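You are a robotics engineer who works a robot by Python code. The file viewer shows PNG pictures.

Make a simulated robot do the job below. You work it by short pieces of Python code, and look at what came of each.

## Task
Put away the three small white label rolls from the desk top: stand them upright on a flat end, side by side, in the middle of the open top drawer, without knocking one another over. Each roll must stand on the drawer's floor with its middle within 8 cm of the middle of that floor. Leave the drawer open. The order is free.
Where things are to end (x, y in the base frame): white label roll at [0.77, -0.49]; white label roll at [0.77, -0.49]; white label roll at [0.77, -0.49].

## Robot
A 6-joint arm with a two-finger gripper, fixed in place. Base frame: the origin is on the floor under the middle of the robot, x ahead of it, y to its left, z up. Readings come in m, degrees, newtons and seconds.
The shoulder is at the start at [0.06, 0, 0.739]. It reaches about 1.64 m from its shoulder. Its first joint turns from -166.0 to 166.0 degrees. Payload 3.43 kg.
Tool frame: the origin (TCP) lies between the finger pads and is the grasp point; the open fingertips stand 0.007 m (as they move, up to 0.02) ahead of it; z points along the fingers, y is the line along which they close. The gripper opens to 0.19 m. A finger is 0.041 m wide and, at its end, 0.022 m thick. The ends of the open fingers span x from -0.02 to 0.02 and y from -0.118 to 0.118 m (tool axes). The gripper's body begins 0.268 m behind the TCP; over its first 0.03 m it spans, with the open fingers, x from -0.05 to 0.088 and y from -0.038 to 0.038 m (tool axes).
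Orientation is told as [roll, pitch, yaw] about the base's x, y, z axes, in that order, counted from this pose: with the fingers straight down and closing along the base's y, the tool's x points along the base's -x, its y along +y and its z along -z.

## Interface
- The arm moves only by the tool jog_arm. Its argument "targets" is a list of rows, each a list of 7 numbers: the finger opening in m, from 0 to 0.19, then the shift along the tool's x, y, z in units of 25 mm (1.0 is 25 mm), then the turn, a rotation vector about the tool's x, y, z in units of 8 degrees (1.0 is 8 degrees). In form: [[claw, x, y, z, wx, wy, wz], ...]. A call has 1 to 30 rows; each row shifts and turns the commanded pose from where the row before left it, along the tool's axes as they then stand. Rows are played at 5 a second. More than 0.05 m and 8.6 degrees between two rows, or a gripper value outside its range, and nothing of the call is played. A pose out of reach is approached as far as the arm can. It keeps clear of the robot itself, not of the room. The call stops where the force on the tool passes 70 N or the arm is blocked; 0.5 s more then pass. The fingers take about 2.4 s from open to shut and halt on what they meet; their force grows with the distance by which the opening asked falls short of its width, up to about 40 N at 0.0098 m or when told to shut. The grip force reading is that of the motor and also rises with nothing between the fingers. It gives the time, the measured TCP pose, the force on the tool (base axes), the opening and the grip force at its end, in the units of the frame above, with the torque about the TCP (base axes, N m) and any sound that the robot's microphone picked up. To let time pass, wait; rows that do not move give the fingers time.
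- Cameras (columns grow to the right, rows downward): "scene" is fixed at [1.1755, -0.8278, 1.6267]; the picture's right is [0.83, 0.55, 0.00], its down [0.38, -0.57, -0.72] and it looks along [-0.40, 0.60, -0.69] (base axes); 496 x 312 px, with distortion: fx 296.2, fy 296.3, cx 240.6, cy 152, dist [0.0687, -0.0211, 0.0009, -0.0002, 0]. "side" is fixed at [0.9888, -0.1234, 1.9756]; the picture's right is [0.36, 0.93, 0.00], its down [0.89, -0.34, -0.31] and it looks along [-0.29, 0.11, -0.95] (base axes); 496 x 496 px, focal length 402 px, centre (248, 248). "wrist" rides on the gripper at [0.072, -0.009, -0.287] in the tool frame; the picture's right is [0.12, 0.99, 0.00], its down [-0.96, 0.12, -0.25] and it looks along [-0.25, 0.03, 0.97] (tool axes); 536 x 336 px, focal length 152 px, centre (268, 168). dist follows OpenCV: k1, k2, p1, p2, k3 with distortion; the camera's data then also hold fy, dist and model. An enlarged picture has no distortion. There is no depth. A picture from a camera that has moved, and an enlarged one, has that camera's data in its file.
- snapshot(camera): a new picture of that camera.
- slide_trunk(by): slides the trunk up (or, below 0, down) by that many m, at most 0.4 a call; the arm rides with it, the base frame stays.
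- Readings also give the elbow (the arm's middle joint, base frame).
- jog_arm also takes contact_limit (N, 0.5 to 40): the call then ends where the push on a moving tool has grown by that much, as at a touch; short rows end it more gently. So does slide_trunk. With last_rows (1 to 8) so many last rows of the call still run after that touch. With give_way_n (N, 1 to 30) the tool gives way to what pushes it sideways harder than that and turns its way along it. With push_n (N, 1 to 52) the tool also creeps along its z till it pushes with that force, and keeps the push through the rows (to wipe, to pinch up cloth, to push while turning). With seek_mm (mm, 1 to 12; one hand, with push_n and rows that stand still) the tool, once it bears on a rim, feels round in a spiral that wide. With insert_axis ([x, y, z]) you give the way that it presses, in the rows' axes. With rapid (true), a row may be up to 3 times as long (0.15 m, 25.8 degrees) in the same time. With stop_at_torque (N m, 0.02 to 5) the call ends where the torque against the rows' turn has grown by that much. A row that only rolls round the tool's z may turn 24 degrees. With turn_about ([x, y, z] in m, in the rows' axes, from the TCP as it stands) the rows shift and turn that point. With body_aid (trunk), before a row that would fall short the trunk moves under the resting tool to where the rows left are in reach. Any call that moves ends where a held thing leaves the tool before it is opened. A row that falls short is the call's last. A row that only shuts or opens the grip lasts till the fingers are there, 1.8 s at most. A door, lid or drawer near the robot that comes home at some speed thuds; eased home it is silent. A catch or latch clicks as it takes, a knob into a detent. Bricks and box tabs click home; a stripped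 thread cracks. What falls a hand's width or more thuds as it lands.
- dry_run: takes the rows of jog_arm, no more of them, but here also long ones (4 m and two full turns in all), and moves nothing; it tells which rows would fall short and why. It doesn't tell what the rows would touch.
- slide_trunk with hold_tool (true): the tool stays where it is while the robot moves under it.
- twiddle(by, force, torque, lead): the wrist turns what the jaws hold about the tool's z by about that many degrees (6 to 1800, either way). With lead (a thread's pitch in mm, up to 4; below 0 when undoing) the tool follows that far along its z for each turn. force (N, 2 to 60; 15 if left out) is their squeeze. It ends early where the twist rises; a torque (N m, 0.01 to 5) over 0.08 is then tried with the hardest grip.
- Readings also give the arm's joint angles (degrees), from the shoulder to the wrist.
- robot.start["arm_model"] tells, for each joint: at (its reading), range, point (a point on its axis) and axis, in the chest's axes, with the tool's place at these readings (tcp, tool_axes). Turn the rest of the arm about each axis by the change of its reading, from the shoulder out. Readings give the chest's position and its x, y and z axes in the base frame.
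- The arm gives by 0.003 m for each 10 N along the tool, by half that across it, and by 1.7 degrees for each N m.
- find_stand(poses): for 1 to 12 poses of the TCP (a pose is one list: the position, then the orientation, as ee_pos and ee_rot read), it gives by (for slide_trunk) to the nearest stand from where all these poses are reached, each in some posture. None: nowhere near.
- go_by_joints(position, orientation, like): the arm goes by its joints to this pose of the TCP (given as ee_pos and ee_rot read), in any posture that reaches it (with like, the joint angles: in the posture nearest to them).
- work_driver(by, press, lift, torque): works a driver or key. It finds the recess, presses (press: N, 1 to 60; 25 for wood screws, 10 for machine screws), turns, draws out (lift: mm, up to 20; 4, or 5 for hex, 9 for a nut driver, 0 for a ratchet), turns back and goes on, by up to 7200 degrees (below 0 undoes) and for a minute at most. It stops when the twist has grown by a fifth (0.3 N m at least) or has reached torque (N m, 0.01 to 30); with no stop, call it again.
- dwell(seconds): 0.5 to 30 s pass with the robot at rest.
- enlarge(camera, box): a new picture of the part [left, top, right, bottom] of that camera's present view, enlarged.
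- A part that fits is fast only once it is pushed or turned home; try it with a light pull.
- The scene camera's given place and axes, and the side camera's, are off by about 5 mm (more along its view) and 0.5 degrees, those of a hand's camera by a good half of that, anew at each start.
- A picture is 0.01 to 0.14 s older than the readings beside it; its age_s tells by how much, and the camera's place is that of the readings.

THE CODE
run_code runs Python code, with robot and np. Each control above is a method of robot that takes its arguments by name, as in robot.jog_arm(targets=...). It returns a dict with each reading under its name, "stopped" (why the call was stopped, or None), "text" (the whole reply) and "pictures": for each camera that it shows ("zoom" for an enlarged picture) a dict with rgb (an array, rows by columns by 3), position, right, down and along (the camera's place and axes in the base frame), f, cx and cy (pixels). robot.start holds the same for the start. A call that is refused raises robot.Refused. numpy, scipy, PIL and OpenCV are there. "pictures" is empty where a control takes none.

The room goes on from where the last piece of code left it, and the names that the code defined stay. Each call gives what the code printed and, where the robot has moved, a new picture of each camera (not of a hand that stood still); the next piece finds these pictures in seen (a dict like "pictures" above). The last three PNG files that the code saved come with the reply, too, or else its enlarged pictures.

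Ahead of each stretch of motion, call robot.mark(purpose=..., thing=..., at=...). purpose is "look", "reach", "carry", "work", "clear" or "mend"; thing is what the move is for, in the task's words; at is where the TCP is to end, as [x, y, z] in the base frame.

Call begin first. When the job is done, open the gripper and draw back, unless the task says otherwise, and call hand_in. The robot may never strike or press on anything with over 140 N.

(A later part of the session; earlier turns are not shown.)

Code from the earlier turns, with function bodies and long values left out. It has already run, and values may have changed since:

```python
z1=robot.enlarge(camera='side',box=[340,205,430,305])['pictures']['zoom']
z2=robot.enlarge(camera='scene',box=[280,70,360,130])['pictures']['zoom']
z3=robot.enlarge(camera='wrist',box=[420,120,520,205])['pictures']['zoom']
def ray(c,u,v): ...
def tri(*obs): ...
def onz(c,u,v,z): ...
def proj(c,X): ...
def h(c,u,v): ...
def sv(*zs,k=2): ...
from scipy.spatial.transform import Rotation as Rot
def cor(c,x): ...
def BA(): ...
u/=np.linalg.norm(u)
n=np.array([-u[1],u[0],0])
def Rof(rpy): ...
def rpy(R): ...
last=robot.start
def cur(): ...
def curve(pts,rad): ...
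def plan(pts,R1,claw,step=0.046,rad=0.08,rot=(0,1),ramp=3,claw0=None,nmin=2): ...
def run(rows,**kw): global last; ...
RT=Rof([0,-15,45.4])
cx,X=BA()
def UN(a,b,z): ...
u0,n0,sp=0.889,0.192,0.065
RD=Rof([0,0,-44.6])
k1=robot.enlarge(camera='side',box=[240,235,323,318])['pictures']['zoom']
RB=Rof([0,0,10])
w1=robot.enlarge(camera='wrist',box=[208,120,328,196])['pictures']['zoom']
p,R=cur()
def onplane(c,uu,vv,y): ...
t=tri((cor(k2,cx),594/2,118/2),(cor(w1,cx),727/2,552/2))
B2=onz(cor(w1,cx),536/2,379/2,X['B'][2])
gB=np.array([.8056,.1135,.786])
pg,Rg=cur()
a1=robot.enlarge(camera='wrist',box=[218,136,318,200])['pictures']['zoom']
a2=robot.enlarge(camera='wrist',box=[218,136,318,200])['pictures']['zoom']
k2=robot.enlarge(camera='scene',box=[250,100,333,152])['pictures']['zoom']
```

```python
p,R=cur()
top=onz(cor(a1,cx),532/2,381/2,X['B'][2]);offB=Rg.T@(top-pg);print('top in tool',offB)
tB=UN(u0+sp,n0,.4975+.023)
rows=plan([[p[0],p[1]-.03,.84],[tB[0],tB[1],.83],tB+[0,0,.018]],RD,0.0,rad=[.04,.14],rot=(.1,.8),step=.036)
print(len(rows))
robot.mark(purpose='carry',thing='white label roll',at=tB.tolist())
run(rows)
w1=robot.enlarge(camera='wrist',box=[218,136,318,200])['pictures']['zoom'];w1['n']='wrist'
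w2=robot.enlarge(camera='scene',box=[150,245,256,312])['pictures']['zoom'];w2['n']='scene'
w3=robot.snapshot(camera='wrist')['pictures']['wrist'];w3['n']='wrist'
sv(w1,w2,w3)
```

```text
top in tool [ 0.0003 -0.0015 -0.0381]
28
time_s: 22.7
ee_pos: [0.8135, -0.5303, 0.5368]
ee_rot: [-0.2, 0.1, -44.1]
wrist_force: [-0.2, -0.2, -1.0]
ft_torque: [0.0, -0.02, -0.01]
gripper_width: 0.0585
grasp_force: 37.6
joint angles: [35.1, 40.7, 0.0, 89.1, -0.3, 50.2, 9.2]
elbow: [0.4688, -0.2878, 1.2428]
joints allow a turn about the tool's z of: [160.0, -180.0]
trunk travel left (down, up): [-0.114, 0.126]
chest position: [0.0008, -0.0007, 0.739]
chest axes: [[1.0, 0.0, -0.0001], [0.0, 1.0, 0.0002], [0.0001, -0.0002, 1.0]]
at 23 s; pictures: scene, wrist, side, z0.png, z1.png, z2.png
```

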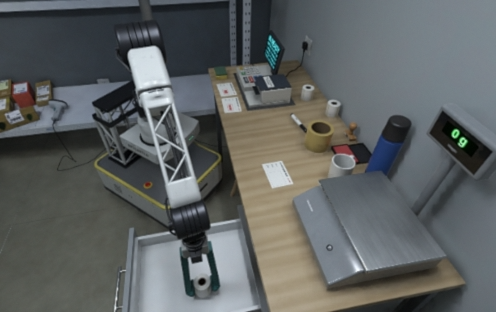

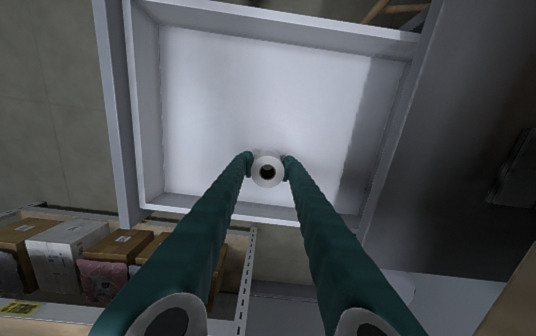

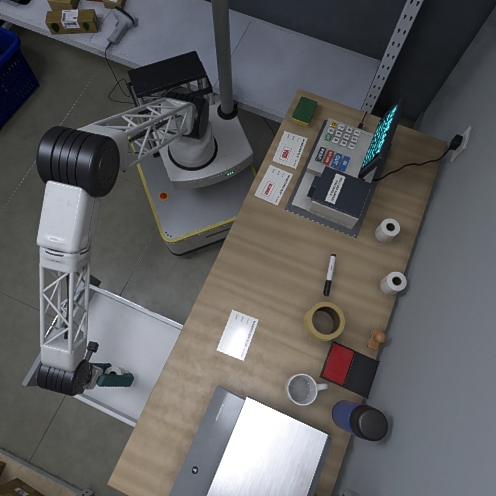

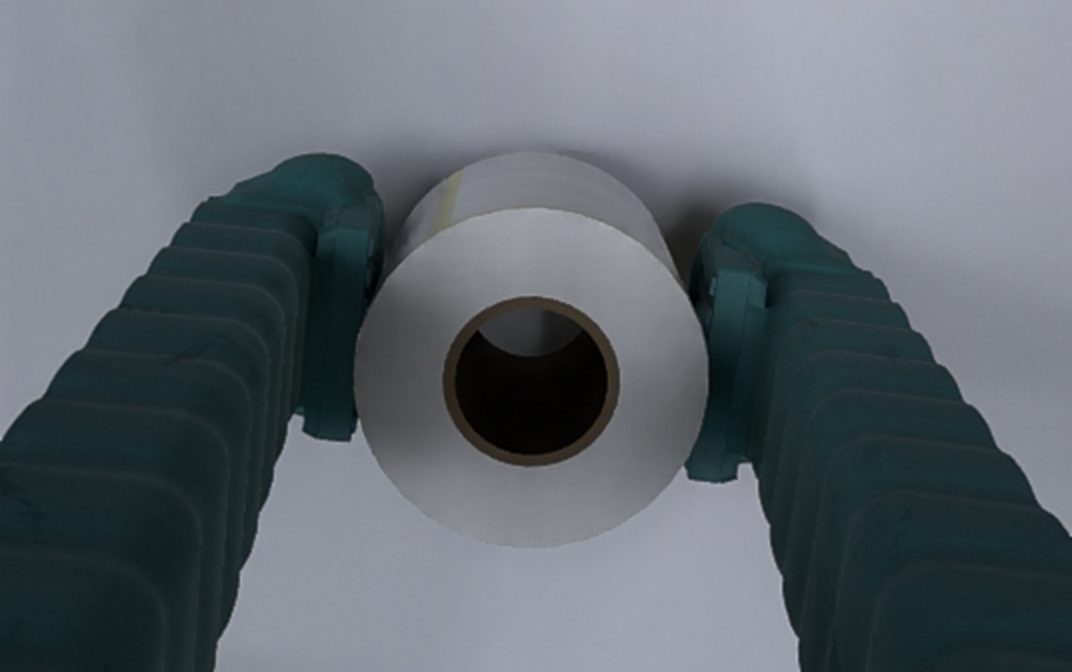

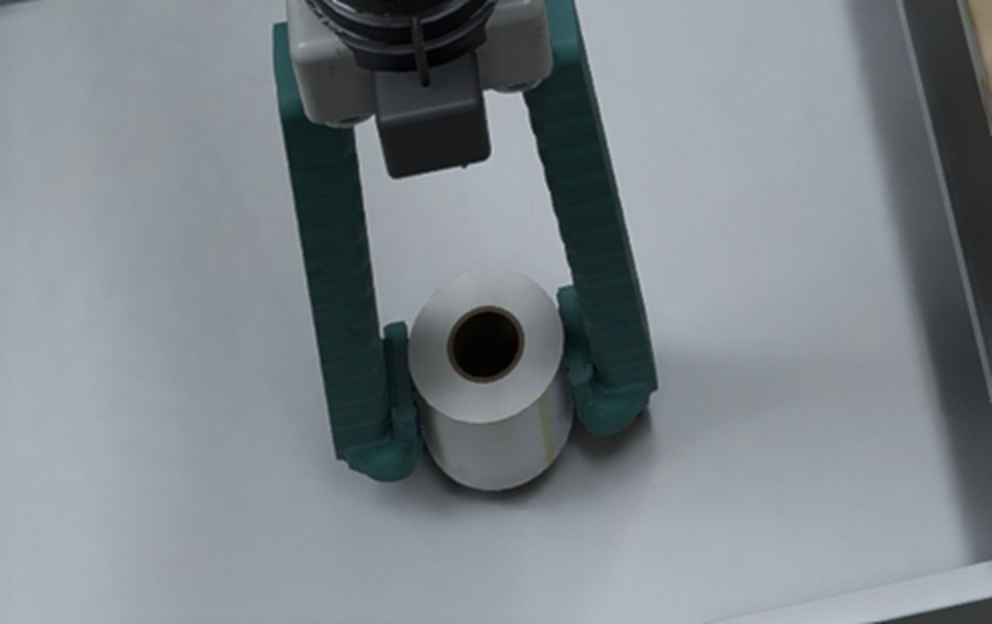

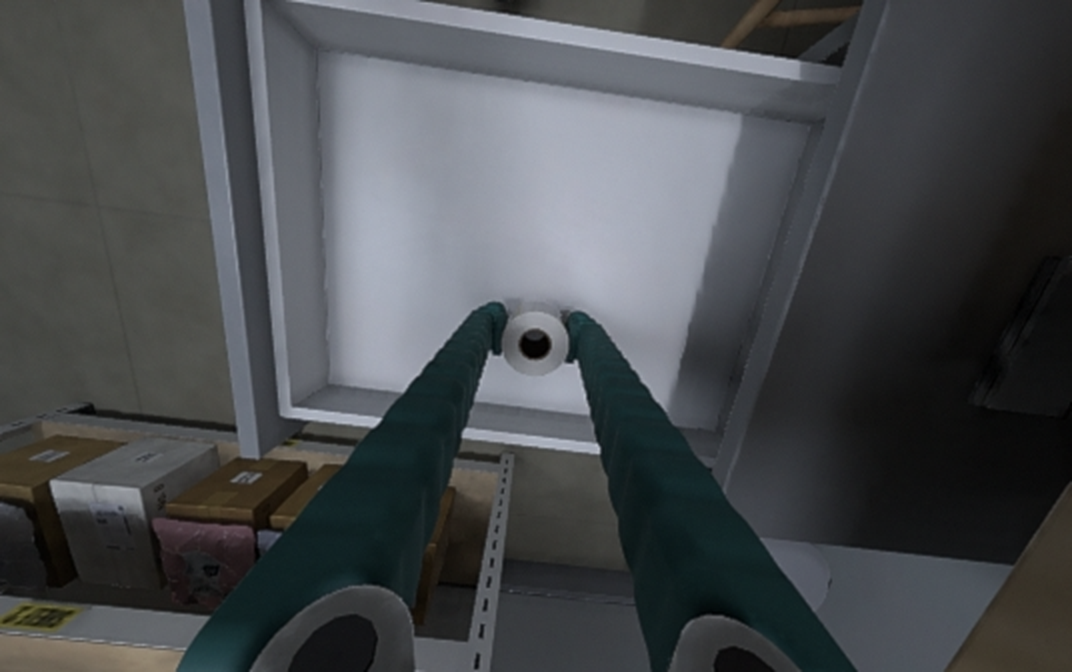

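```python
cs=np.array([onz(cor(w3,cx),a/2,b/2,.4975) for a,b in [(318,48),(329,384),(720,432),(812,124)]])
for c in cs: print(c,c@u,c@n)
m=cs.mean(0);print(m,m@u,m@n)
p,R=cur();t=p+R@offB;print(t@u,t@n)
```

```text
[ 0.4912 -0.5332  0.4975] 0.7241392904405789 -0.03476702690947423
[ 0.7209 -0.7655  0.4975] 1.0508187501757533 -0.03893951831092432
[ 1.0499 -0.4373  0.4975] 1.0545762395468385 0.4258222973634468
[ 0.8158 -0.2097  0.4975] 0.7280588346427335 0.4234837273429521
[ 0.7694 -0.4864  0.4975] 0.889398278701476 0.19389986987150004
0.9513768173978053 0.1922545984846583
at 23 s; pictures: none, as the robot has not moved
```

```python
tB=UN(.953,.193,.5205)
robot.mark(purpose='carry',thing='white label roll',at=tB.tolist())
run(plan([tB-[0,0,.005]],RD,0.0,step=.003,ramp=1),contact_limit=3)
w1=robot.enlarge(camera='wrist',box=[218,136,318,200])['pictures']['zoom'];w1['n']='wrist'
w2=robot.enlarge(camera='scene',box=[150,245,256,312])['pictures']['zoom'];w2['n']='scene'
sv(w1,w2)
```

```text
time_s: 25.1
ee_pos: [0.8156, -0.5343, 0.516]
ee_rot: [0.3, 0.0, -44.6]
wrist_force: [0.0, 0.0, -1.3]
ft_torque: [0.04, 0.01, 0.01]
gripper_width: 0.0585
grasp_force: 38.0
joint angles: [35.4, 42.0, 0.0, 89.1, 0.3, 48.8, 9.0]
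elbow: [0.4729, -0.2981, 1.2343]
joints allow a turn about the tool's z of: [160.0, -180.0]
trunk travel left (down, up): [-0.114, 0.126]
chest position: [0.0008, -0.0007, 0.739]
chest axes: [[1.0, 0.0, -0.0001], [0.0, 1.0, 0.0002], [0.0001, -0.0002, 1.0]]
stopped in row 8: the force on the tool changed by as much as was asked; the commanded pose now lies on the row's line, as far along as the tool got
at 25 s; pictures: scene, wrist, side, z0.png, z1.png
```

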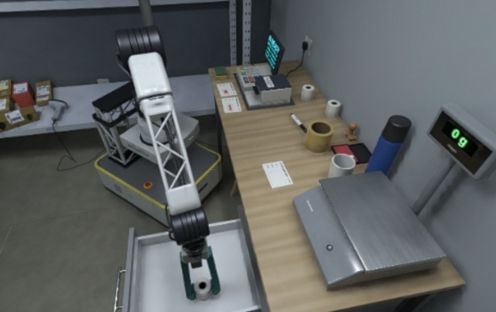

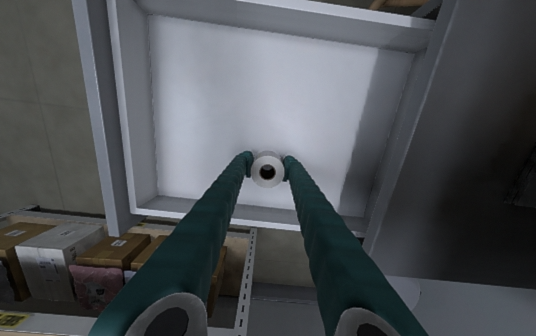

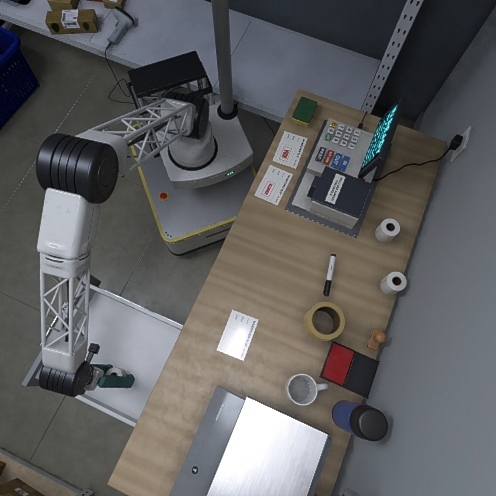

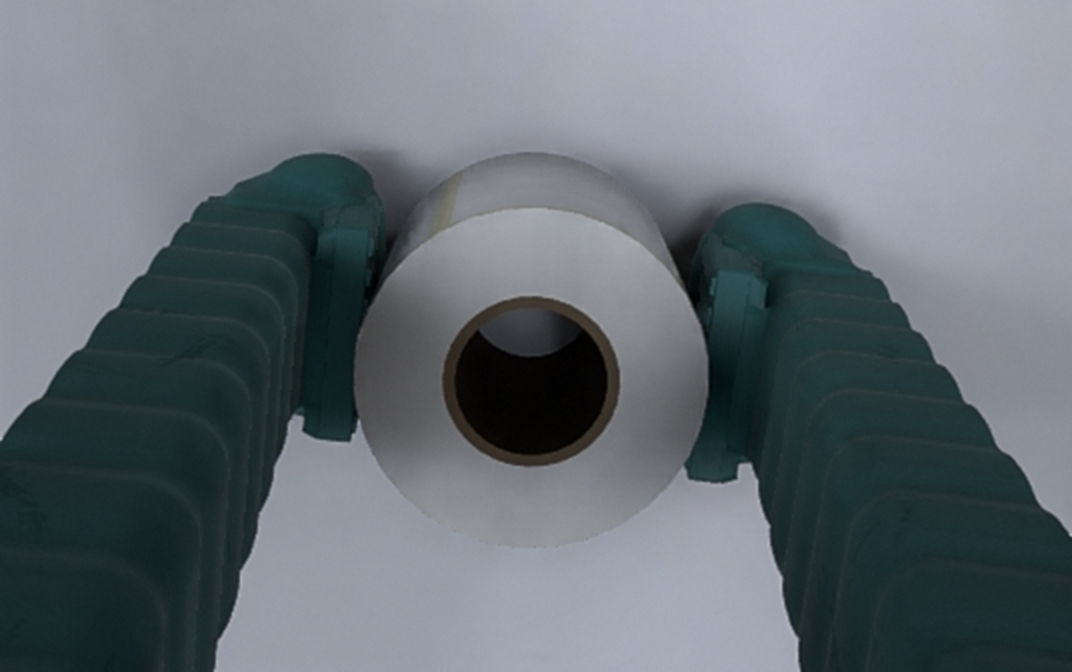

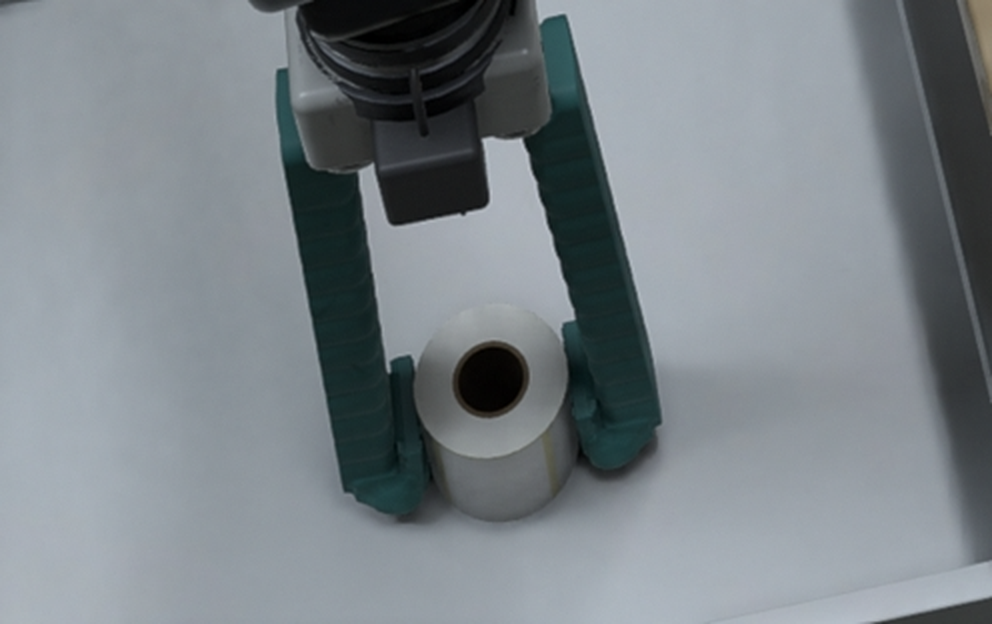

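```python
p,R=cur();zf=p[2]-.023
robot.mark(purpose='clear',thing='white label roll',at=(p+[0,0,.075]).tolist())
run([[0.086,0,0,0,0,0,0]]+plan([p+[0,0,.075]],RD,0.086,step=.025,ramp=2))
r1=robot.enlarge(camera='wrist',box=[208,120,328,196])['pictures']['zoom'];r1['n']='wrist'
gC=np.array([X['C'][0],X['C'][1],.788])+.004*n;ax=RT[:,2]
if not last['stopped']:
    rows=plan([[p[0],p[1],.89],gC-ax*.19,gC-ax*.085],RT,0.086,rad=[.17,.09],rot=(.08,.78),step=.048)
    dr=robot.dry_run(targets=rows[:30])['text'];print(len(rows),dr)
    if 'every row' in dr:
        robot.mark(purpose='reach',thing='white label roll',at=gC.tolist())
        run(rows)
w1=robot.enlarge(camera='wrist',box=[208,120,328,196])['pictures']['zoom'];w1['n']='wrist'
w2=robot.enlarge(camera='scene',box=[260,0,420,130])['pictures']['zoom'];w2['n']='scene'
sv(r1,w1,w2)
```

```text
time_s: 27.4
ee_pos: [0.8168, -0.5329, 0.5913]
ee_rot: [-0.3, 0.0, -45.0]
wrist_force: [1.1, -0.2, 0.1]
ft_torque: [0.03, -0.01, 0.02]
gripper_width: 0.0858
grasp_force: 0.0
joint angles: [35.1, 38.6, 0.0, 86.5, -0.3, 54.8, 10.2]
elbow: [0.4519, -0.2721, 1.2594]
joints allow a turn about the tool's z of: [160.0, -180.0]
trunk travel left (down, up): [-0.114, 0.126]
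chest position: [0.0008, -0.0007, 0.739]
chest axes: [[1.0, 0.0, -0.0001], [0.0, 1.0, 0.0002], [0.0001, -0.0002, 1.0]]
28 every row is in reach
time_s: 33.5
ee_pos: [0.876, 0.3756, 0.8744]
ee_rot: [0.3, -15.2, 45.6]
wrist_force: [-0.2, 0.4, 0.0]
ft_torque: [0.05, 0.0, 0.02]
gripper_width: 0.0858
grasp_force: 0.0
joint angles: [-21.8, 20.8, 0.0, 86.7, 7.4, 58.8, -26.9]
elbow: [0.3351, 0.1076, 1.3871]
joints allow a turn about the tool's z of: [200.0, -140.0]
trunk travel left (down, up): [-0.114, 0.126]
chest position: [0.0007, -0.0004, 0.739]
chest axes: [[1.0, 0.0, 0.0], [0.0, 1.0, -0.0001], [0.0, 0.0001, 1.0]]
at 33 s; pictures: scene, wrist, side, z0.png, z1.png, z2.png
```

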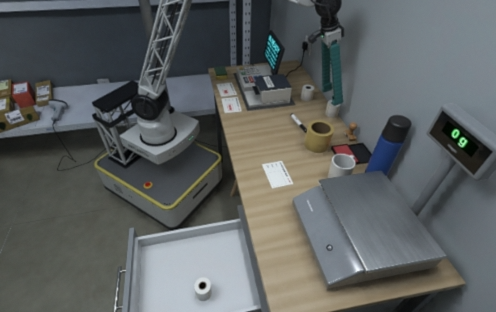

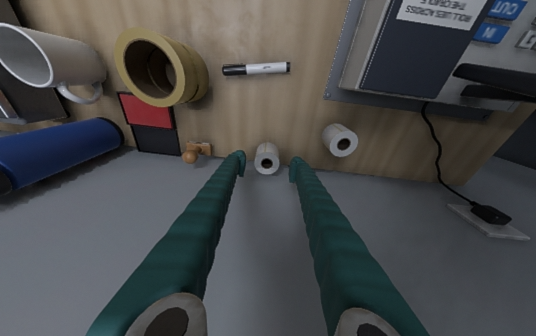

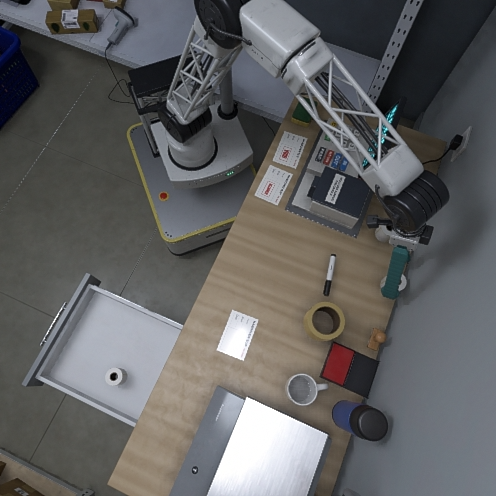

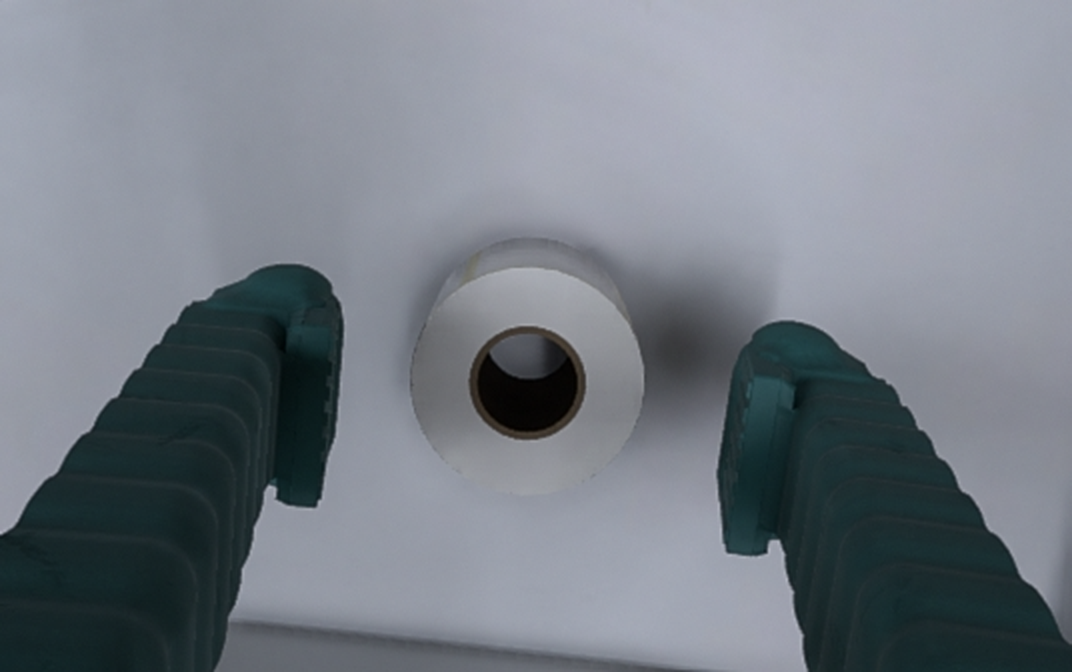

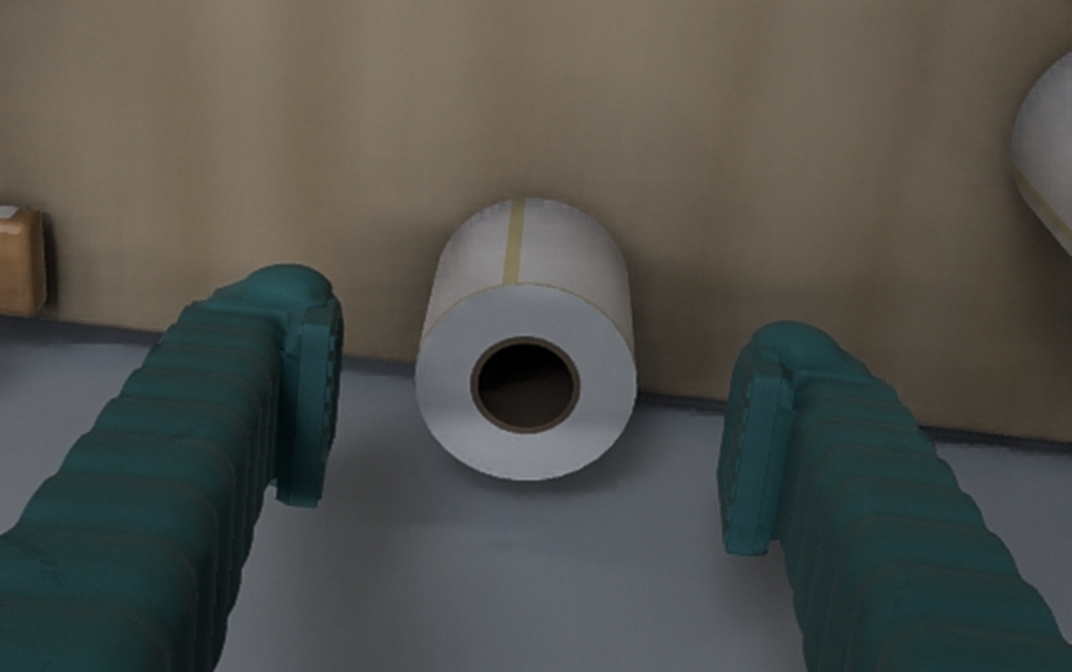

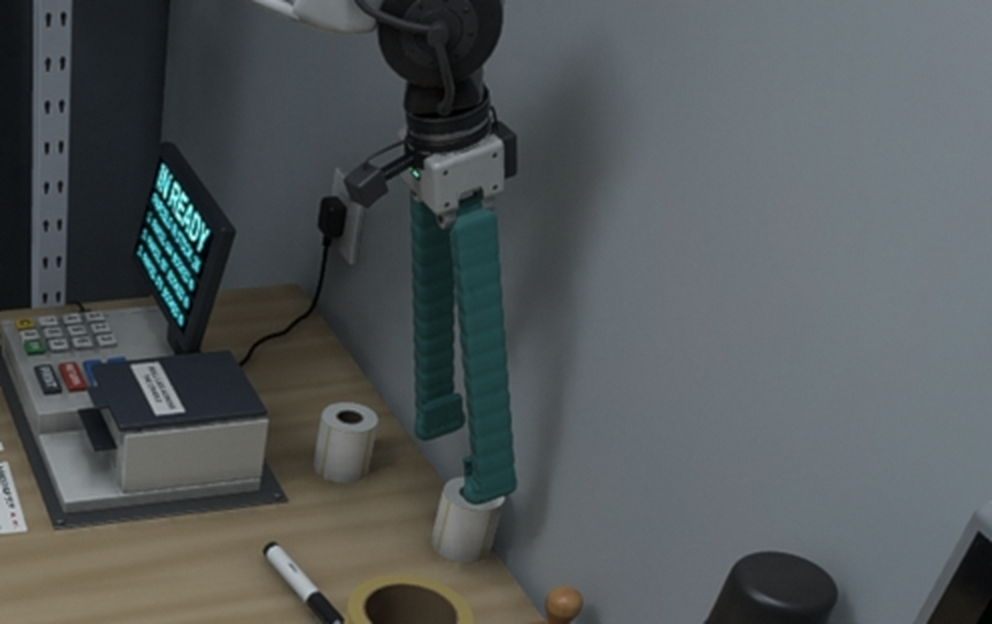

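```python
p,R=cur()
C2=onz(cor(w1,cx),526/2,385/2,X['C'][2]);print(C2,C2@u,C2@n,X['C'],R.T@(C2-p))
t=tri((cor(w1,cx),263,192.5),(cor(z1,cx),306,377),(cor(z2,cx),322,172.5),(cor(z3,cx),226,256.5));print(t)
print('dia',np.linalg.norm(onz(cor(w1,cx),416/2,378/2,X['C'][2])-onz(cor(w1,cx),637/2,386/2,X['C'][2])))
print('desk edge',onz(cor(w1,cx),680/2,396/2,.763)@n)
B3=onz(cor(r1,cx),527.5/2,383/2,zf+.0612);print('placed',B3,B3@u,B3@n)
```

```text
[0.8931 0.3872 0.8241] 0.36408290264882526 0.9028132754658764 [0.8905 0.3894 0.8241] [-0.0064 -0.0044  0.0539]
(array([0.8911, 0.387 , 0.8262]), [0.0014, 0.0012, 0.0004, 0.0009])
dia 0.05748379664494808
desk edge 0.9328100733648504
placed [ 0.8153 -0.5369  0.5542] 0.9574813710269214 0.1901805736161717
at 33 s; pictures: none, as the robot has not moved
```

```python
gC=UN(.3626,.9058,.788)
robot.mark(purpose='reach',thing='white label roll',at=gC.tolist())
run(plan([gC-ax*.05,gC],RT,0.086,step=0.02,rad=.02,ramp=2)+[[0.0,0,0,0,0,0,0]])
pg,Rg=cur()
a1=robot.enlarge(camera='wrist',box=[218,136,318,200])['pictures']['zoom'];a1['n']='wrist'
k2=robot.enlarge(camera='scene',box=[285,75,368,127])['pictures']['zoom'];k2['n']='scene'
sv(a1,k2)
```

```text
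time_s: 36.6
ee_pos: [0.8929, 0.388, 0.7874]
ee_rot: [-0.1, -14.9, 45.2]
wrist_force: [-0.8, -1.0, 1.2]
ft_torque: [0.04, 0.0, 0.02]
gripper_width: 0.0579
grasp_force: 38.6
joint angles: [-22.5, 24.4, 0.0, 90.9, 7.2, 51.1, -26.6]
elbow: [0.368, 0.1287, 1.3609]
joints allow a turn about the tool's z of: [200.0, -140.0]
trunk travel left (down, up): [-0.114, 0.126]
chest position: [0.0008, -0.0004, 0.739]
chest axes: [[1.0, 0.0, -0.0001], [0.0, 1.0, -0.0002], [0.0001, 0.0002, 1.0]]
at 37 s; pictures: scene, wrist, side, z0.png, z1.png
```

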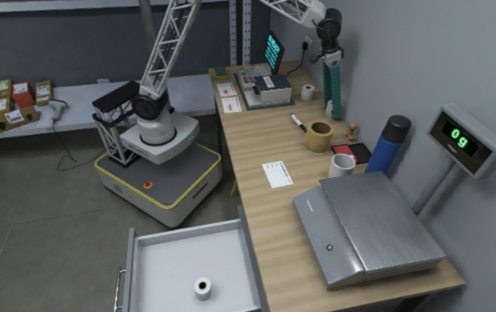

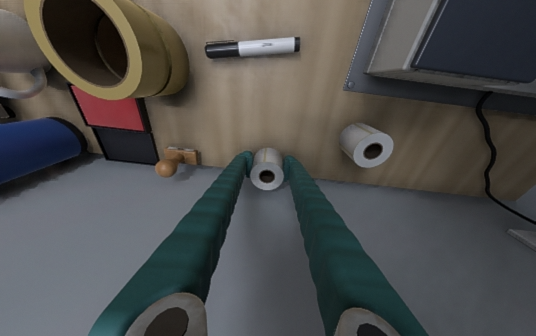

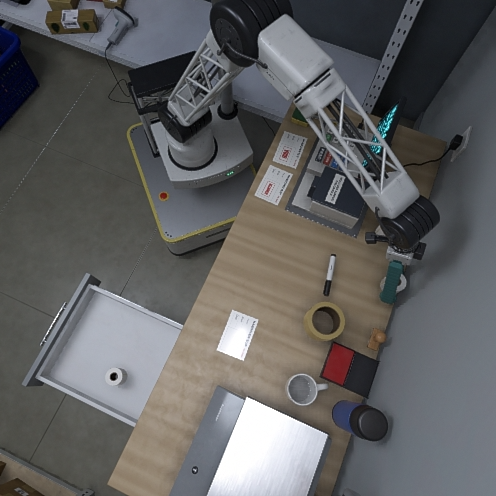

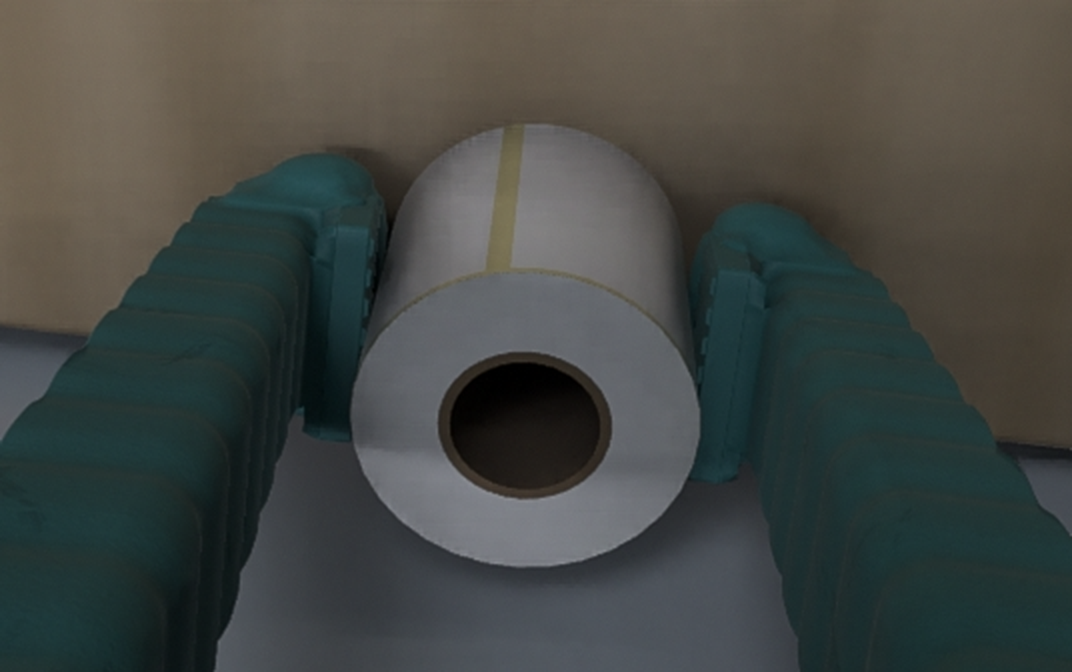

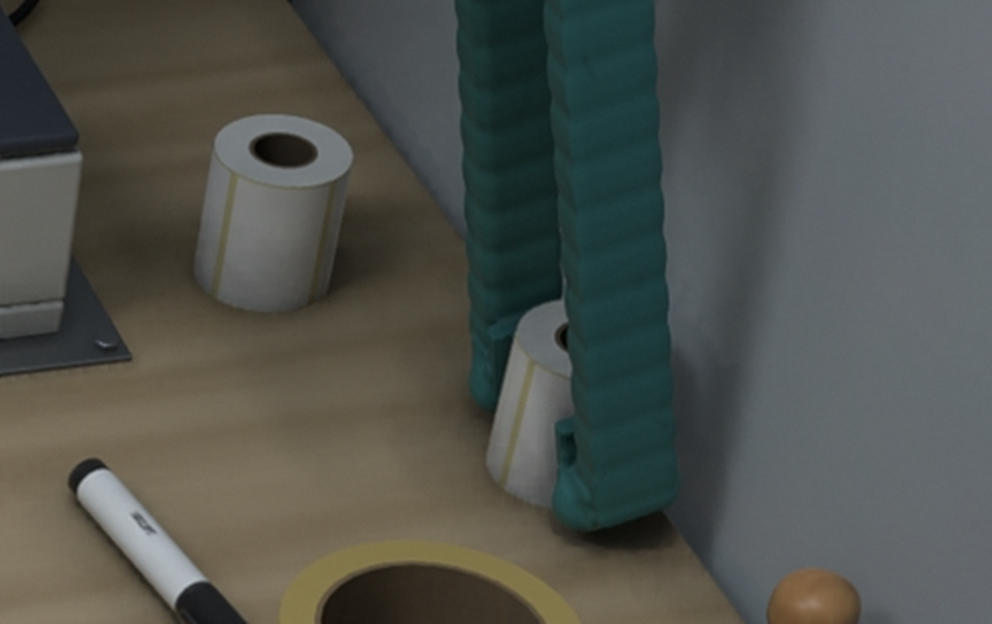

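```python
top=onz(cor(a1,cx),525/2,426/2,X['C'][2]);offC=Rg.T@(top-pg);print('top in tool',offC,top@u,top@n)
RDT=Rof([0,-15,-44.6])
topT=UN(B3@u-.066,B3@n+.0005,zf+.0612)
tC=topT-RDT@offC;print(tC)
rows=plan([pg-ax*.085,[.775,.19,.865],[tC[0],tC[1],.84],tC+[0,0,.075]],RDT,0.0,rad=[.05,.1,.13],rot=(.12,.8),step=.044)
dr=robot.dry_run(targets=rows[:30])['text'];print(len(rows),dr)
if 'every row' in dr and len(rows)<=30:
    robot.mark(purpose='carry',thing='white label roll',at=tC.tolist())
    run(rows)
w1=robot.enlarge(camera='wrist',box=[218,136,318,200])['pictures']['zoom'];w1['n']='wrist'
w2=robot.enlarge(camera='scene',box=[150,245,256,312])['pictures']['zoom'];w2['n']='scene'
w3=robot.enlarge(camera='side',box=[75,320,165,410])['pictures']['zoom'];w3['n']='side'
sv(w1,w2,w3)
```

```text
top in tool [-0.0085 -0.0011 -0.0357] 0.36434542749553694 0.9022188617977559
[ 0.7701 -0.4902  0.5176]
29 every row is in reach
time_s: 42.9
ee_pos: [0.7741, -0.492, 0.5911]
ee_rot: [0.0, -15.2, -44.4]
wrist_force: [-0.2, 0.1, -1.3]
ft_torque: [0.04, -0.01, 0.03]
gripper_width: 0.0579
grasp_force: 38.8
joint angles: [33.2, 28.4, 0.0, 109.3, -6.3, 27.5, 16.4]
elbow: [0.377, -0.2061, 1.338]
joints allow a turn about the tool's z of: [150.0, -190.0]
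trunk travel left (down, up): [-0.114, 0.126]
chest position: [0.0008, -0.0006, 0.739]
chest axes: [[1.0, 0.0, -0.0001], [0.0, 1.0, 0.0001], [0.0001, -0.0001, 1.0]]
at 43 s; pictures: scene, wrist, side, z0.png, z1.png, z2.png
```

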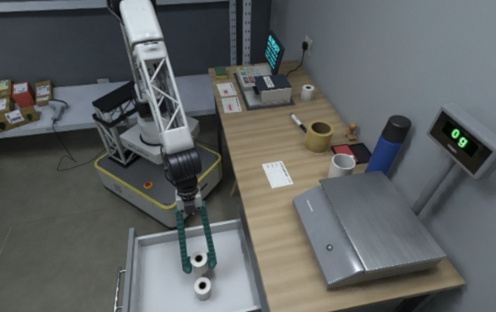

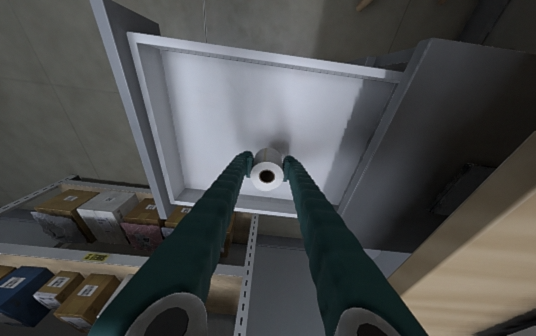

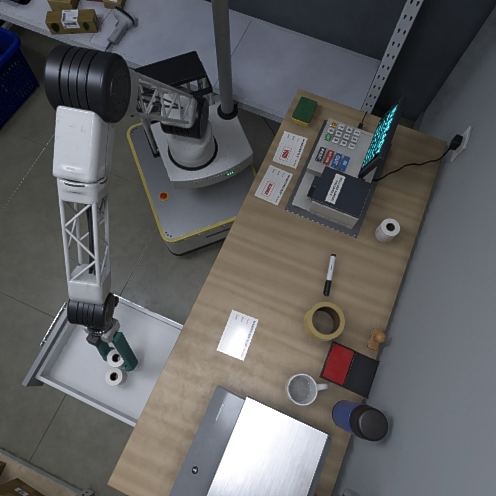

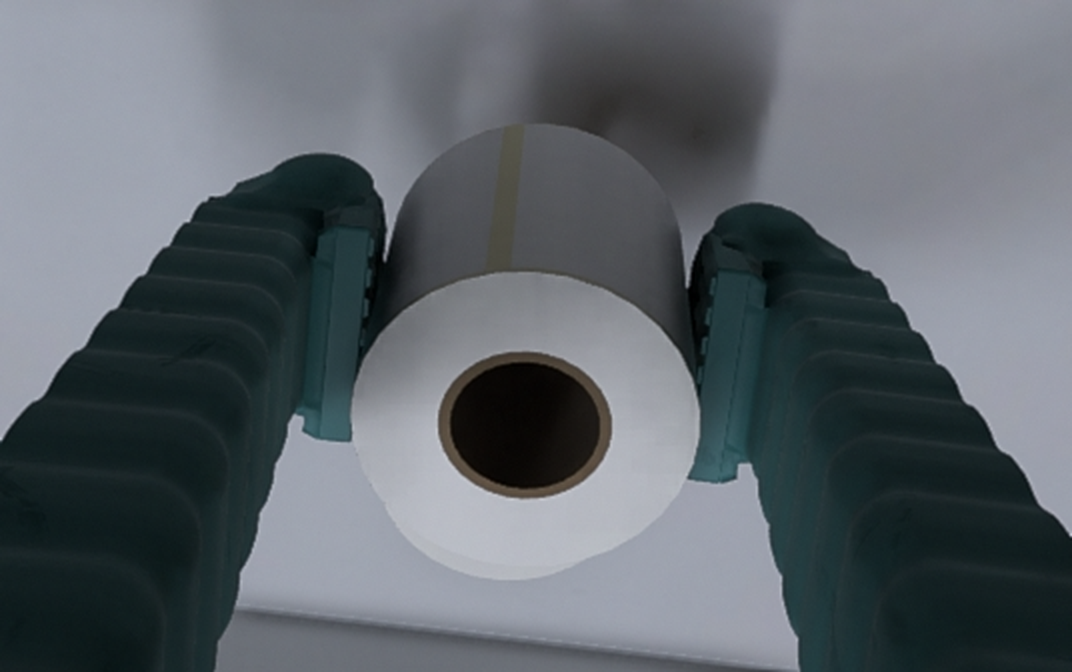

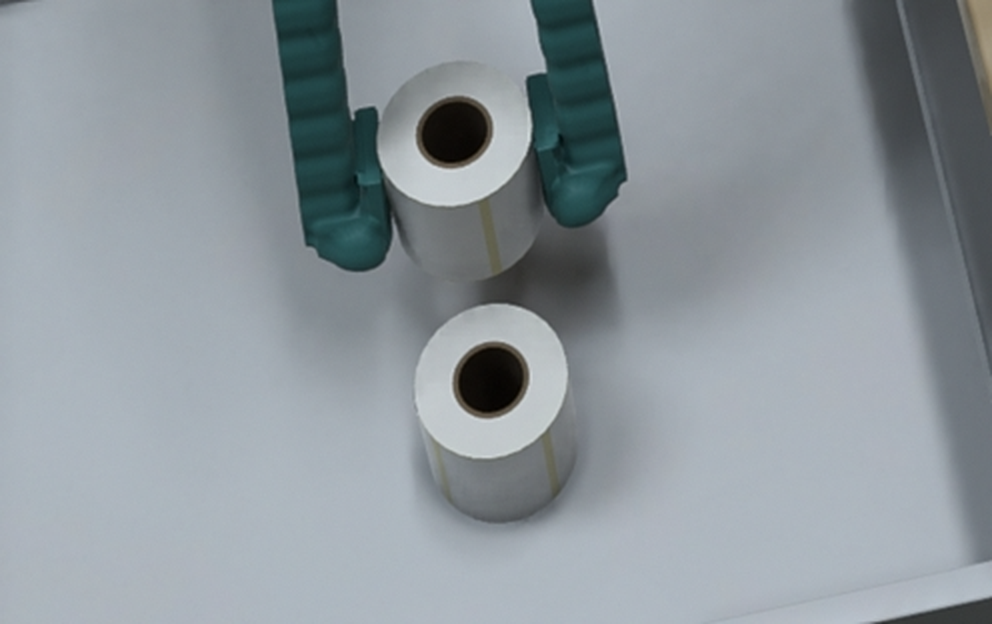

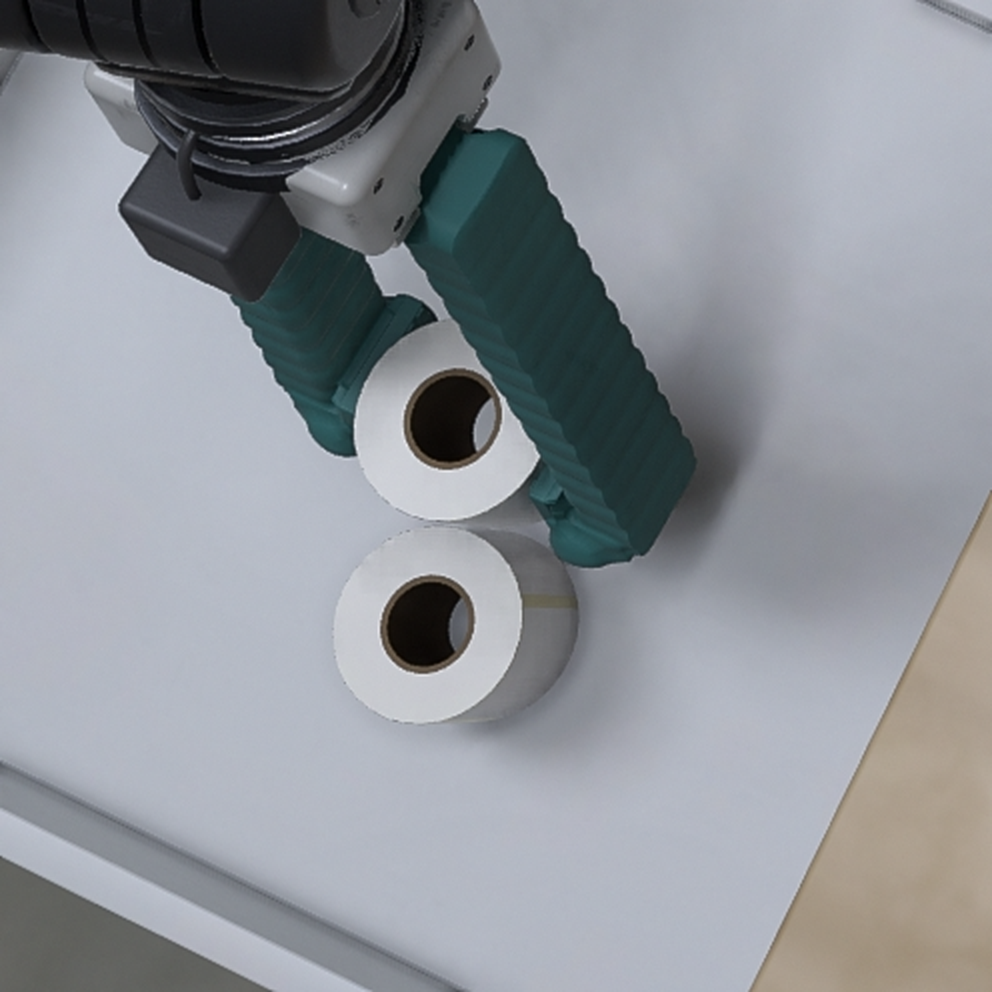

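```python
p,R=cur()
b=tri((cor(w2,cx),491/2,379.5/2),(cor(w3,cx),427.5/2,624/2));c=tri((cor(w2,cx),454.5/2,132/2),(cor(w3,cx),453/2,418.5/2))
for t in (b,c): print(t,t[0]@u,t[0]@n)
t=p+R@offC;print(t,t@u,t@n)
print(b[0]-c[0],(b[0]-c[0])@u,(b[0]-c[0])@n)
```

```text
(array([ 0.8154, -0.5365,  0.5563]), [0.0, 0.0]) 0.9572380844988616 0.19052094091470287
(array([ 0.7714, -0.4928,  0.6303]), [0.0, 0.0]) 0.8952624066344694 0.1907489610632113
[ 0.7725 -0.4919  0.6277] 0.8954687370936179 0.19213745902236956
[ 0.044  -0.0437 -0.074 ] 0.06197567786439208 -0.0002280201485083639
at 43 s; pictures: none, as the robot has not moved
```

```python
def through(ps,R1,claw):
    p,R=cur();rows=[]
    for q in ps:
        rows.append([claw,*map(float,R.T@(q-p)/.025),*map(float,Rot.from_matrix(R.T@R1).as_rotvec(degrees=True)/8)]);p=q;R=R1
    return rows
def lower(t,R1):
    p,_=cur();H=p[2]-t[2]
    hs=list(np.linspace(H,.006,8)[1:])+[.003,.001,-.001,-.003,-.005]
    return run(through([t+[0,0,a] for a in hs],R1,0.0),contact_limit=3)
robot.mark(purpose='carry',thing='white label roll',at=tC.tolist())
lower(tC,RDT)
w2=robot.enlarge(camera='scene',box=[150,245,256,312])['pictures']['zoom'];w2['n']='scene'
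w3=robot.enlarge(camera='side',box=[75,320,165,410])['pictures']['zoom'];w3['n']='side'
sv(w2,w3)
```

```text
time_s: 47.2
ee_pos: [0.7694, -0.4884, 0.5177]
ee_rot: [0.2, -14.6, -45.0]
wrist_force: [-0.3, 0.0, -1.1]
ft_torque: [-0.01, -0.04, -0.01]
gripper_width: 0.0579
grasp_force: 38.9
joint angles: [33.2, 32.6, 0.0, 112.1, -7.8, 21.0, 18.6]
elbow: [0.4137, -0.2308, 1.3085]
joints allow a turn about the tool's z of: [150.0, -190.0]
trunk travel left (down, up): [-0.114, 0.126]
chest position: [0.0008, -0.0006, 0.7389]
chest axes: [[1.0, 0.0, -0.0001], [0.0, 1.0, 0.0001], [0.0001, -0.0001, 1.0]]
stopped in row 12: the force on the tool changed by as much as was asked; the commanded pose now lies on the row's line, as far along as the tool got
at 47 s; pictures: scene, wrist, side, z0.png, z1.png
```

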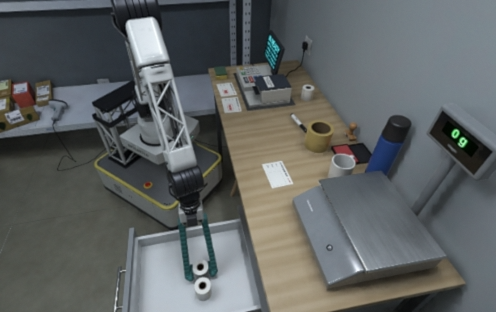

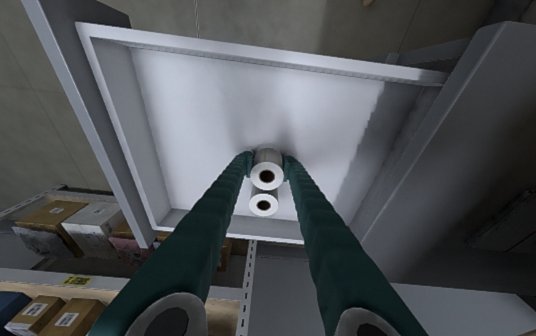

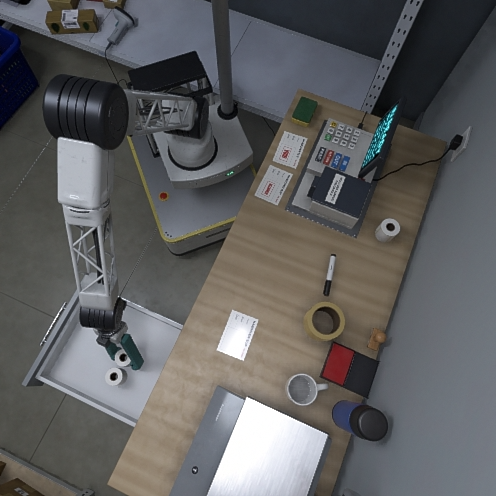

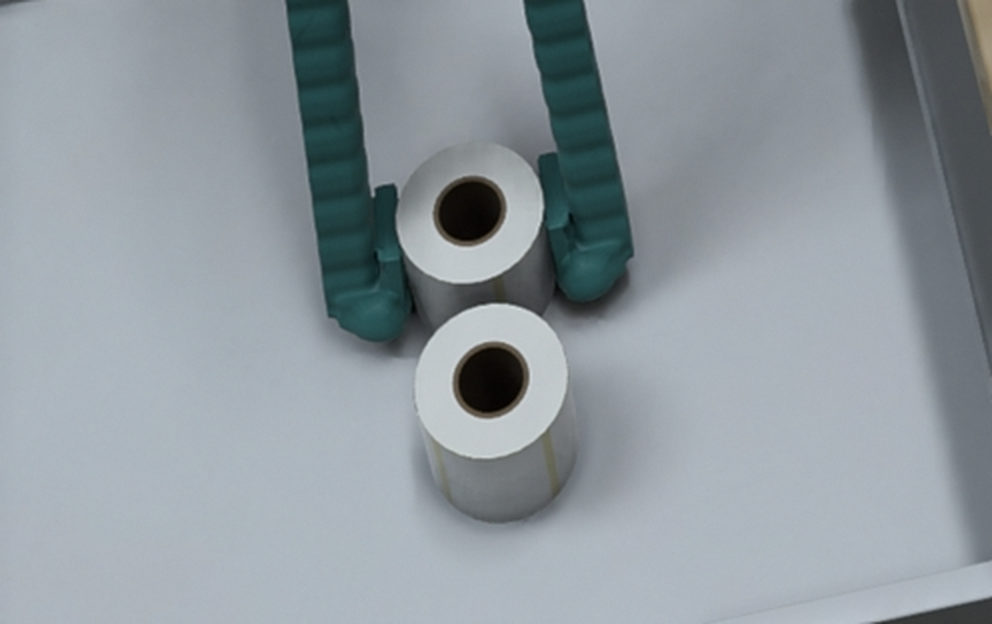

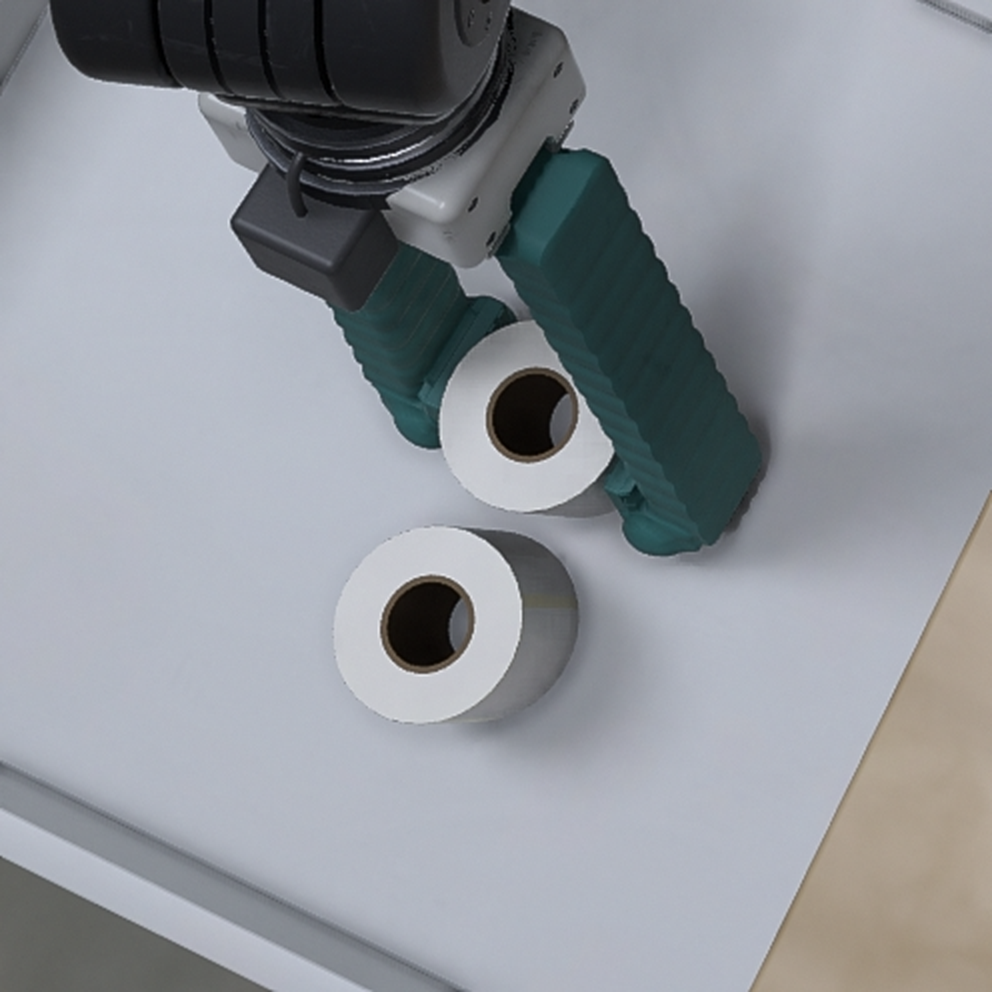

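```python
p,R=cur();q=p-RDT[:,2]*.08
robot.mark(purpose='clear',thing='white label roll',at=q.tolist())
run([[0.086,0,0,0,0,0,0]]+plan([q],RDT,0.086,step=.025,ramp=2))
gA=np.array([X['A'][0],X['A'][1],.786]);RA=Rof([0,0,15])
if not last['stopped']:
    rows=plan([[q[0],q[1]+.01,.89],gA+[0,0,.185],gA+[0,0,.085]],RA,0.086,rad=[.16,.09],rot=(.08,.78),step=.048)
    dr=robot.dry_run(targets=rows[:30])['text'];print(len(rows),dr)
    if 'every row' in dr:
        robot.mark(purpose='reach',thing='white label roll',at=gA.tolist())
        run(rows)
w1=robot.enlarge(camera='wrist',box=[208,120,328,196])['pictures']['zoom'];w1['n']='wrist'
w2=robot.enlarge(camera='scene',box=[260,0,420,130])['pictures']['zoom'];w2['n']='scene'
w3=robot.enlarge(camera='side',box=[75,320,165,410])['pictures']['zoom'];w3['n']='side'
sv(w1,w2,w3)
```

```text
time_s: 49.9
ee_pos: [0.7529, -0.4736, 0.5935]
ee_rot: [0.1, -15.3, -44.4]
wrist_force: [0.3, 0.2, 0.0]
ft_torque: [-0.01, 0.04, -0.01]
gripper_width: 0.086
grasp_force: 0.1
joint angles: [32.9, 26.7, 0.0, 112.4, -6.8, 25.9, 17.2]
elbow: [0.3611, -0.1973, 1.3513]
joints allow a turn about the tool's z of: [150.0, -190.0]
trunk travel left (down, up): [-0.114, 0.126]
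chest position: [0.0008, -0.0006, 0.739]
chest axes: [[1.0, 0.0, -0.0001], [0.0, 1.0, 0.0002], [0.0001, -0.0002, 1.0]]
29 every row is in reach
time_s: 56.1
ee_pos: [0.7339, 0.454, 0.8688]
ee_rot: [-0.4, 0.5, 14.9]
wrist_force: [-0.1, 1.1, 0.0]
ft_torque: [0.01, -0.02, 0.0]
gripper_width: 0.086
grasp_force: 0.0
joint angles: [-34.1, 22.1, 0.0, 83.7, -0.2, 74.7, 19.2]
elbow: [0.3151, 0.1743, 1.3789]
joints allow a turn about the tool's z of: [150.0, -190.0]
trunk travel left (down, up): [-0.114, 0.126]
chest position: [0.0008, -0.0003, 0.739]
chest axes: [[1.0, 0.0, -0.0001], [0.0, 1.0, -0.0003], [0.0001, 0.0003, 1.0]]
at 56 s; pictures: scene, wrist, side, z0.png, z1.png, z2.png
```

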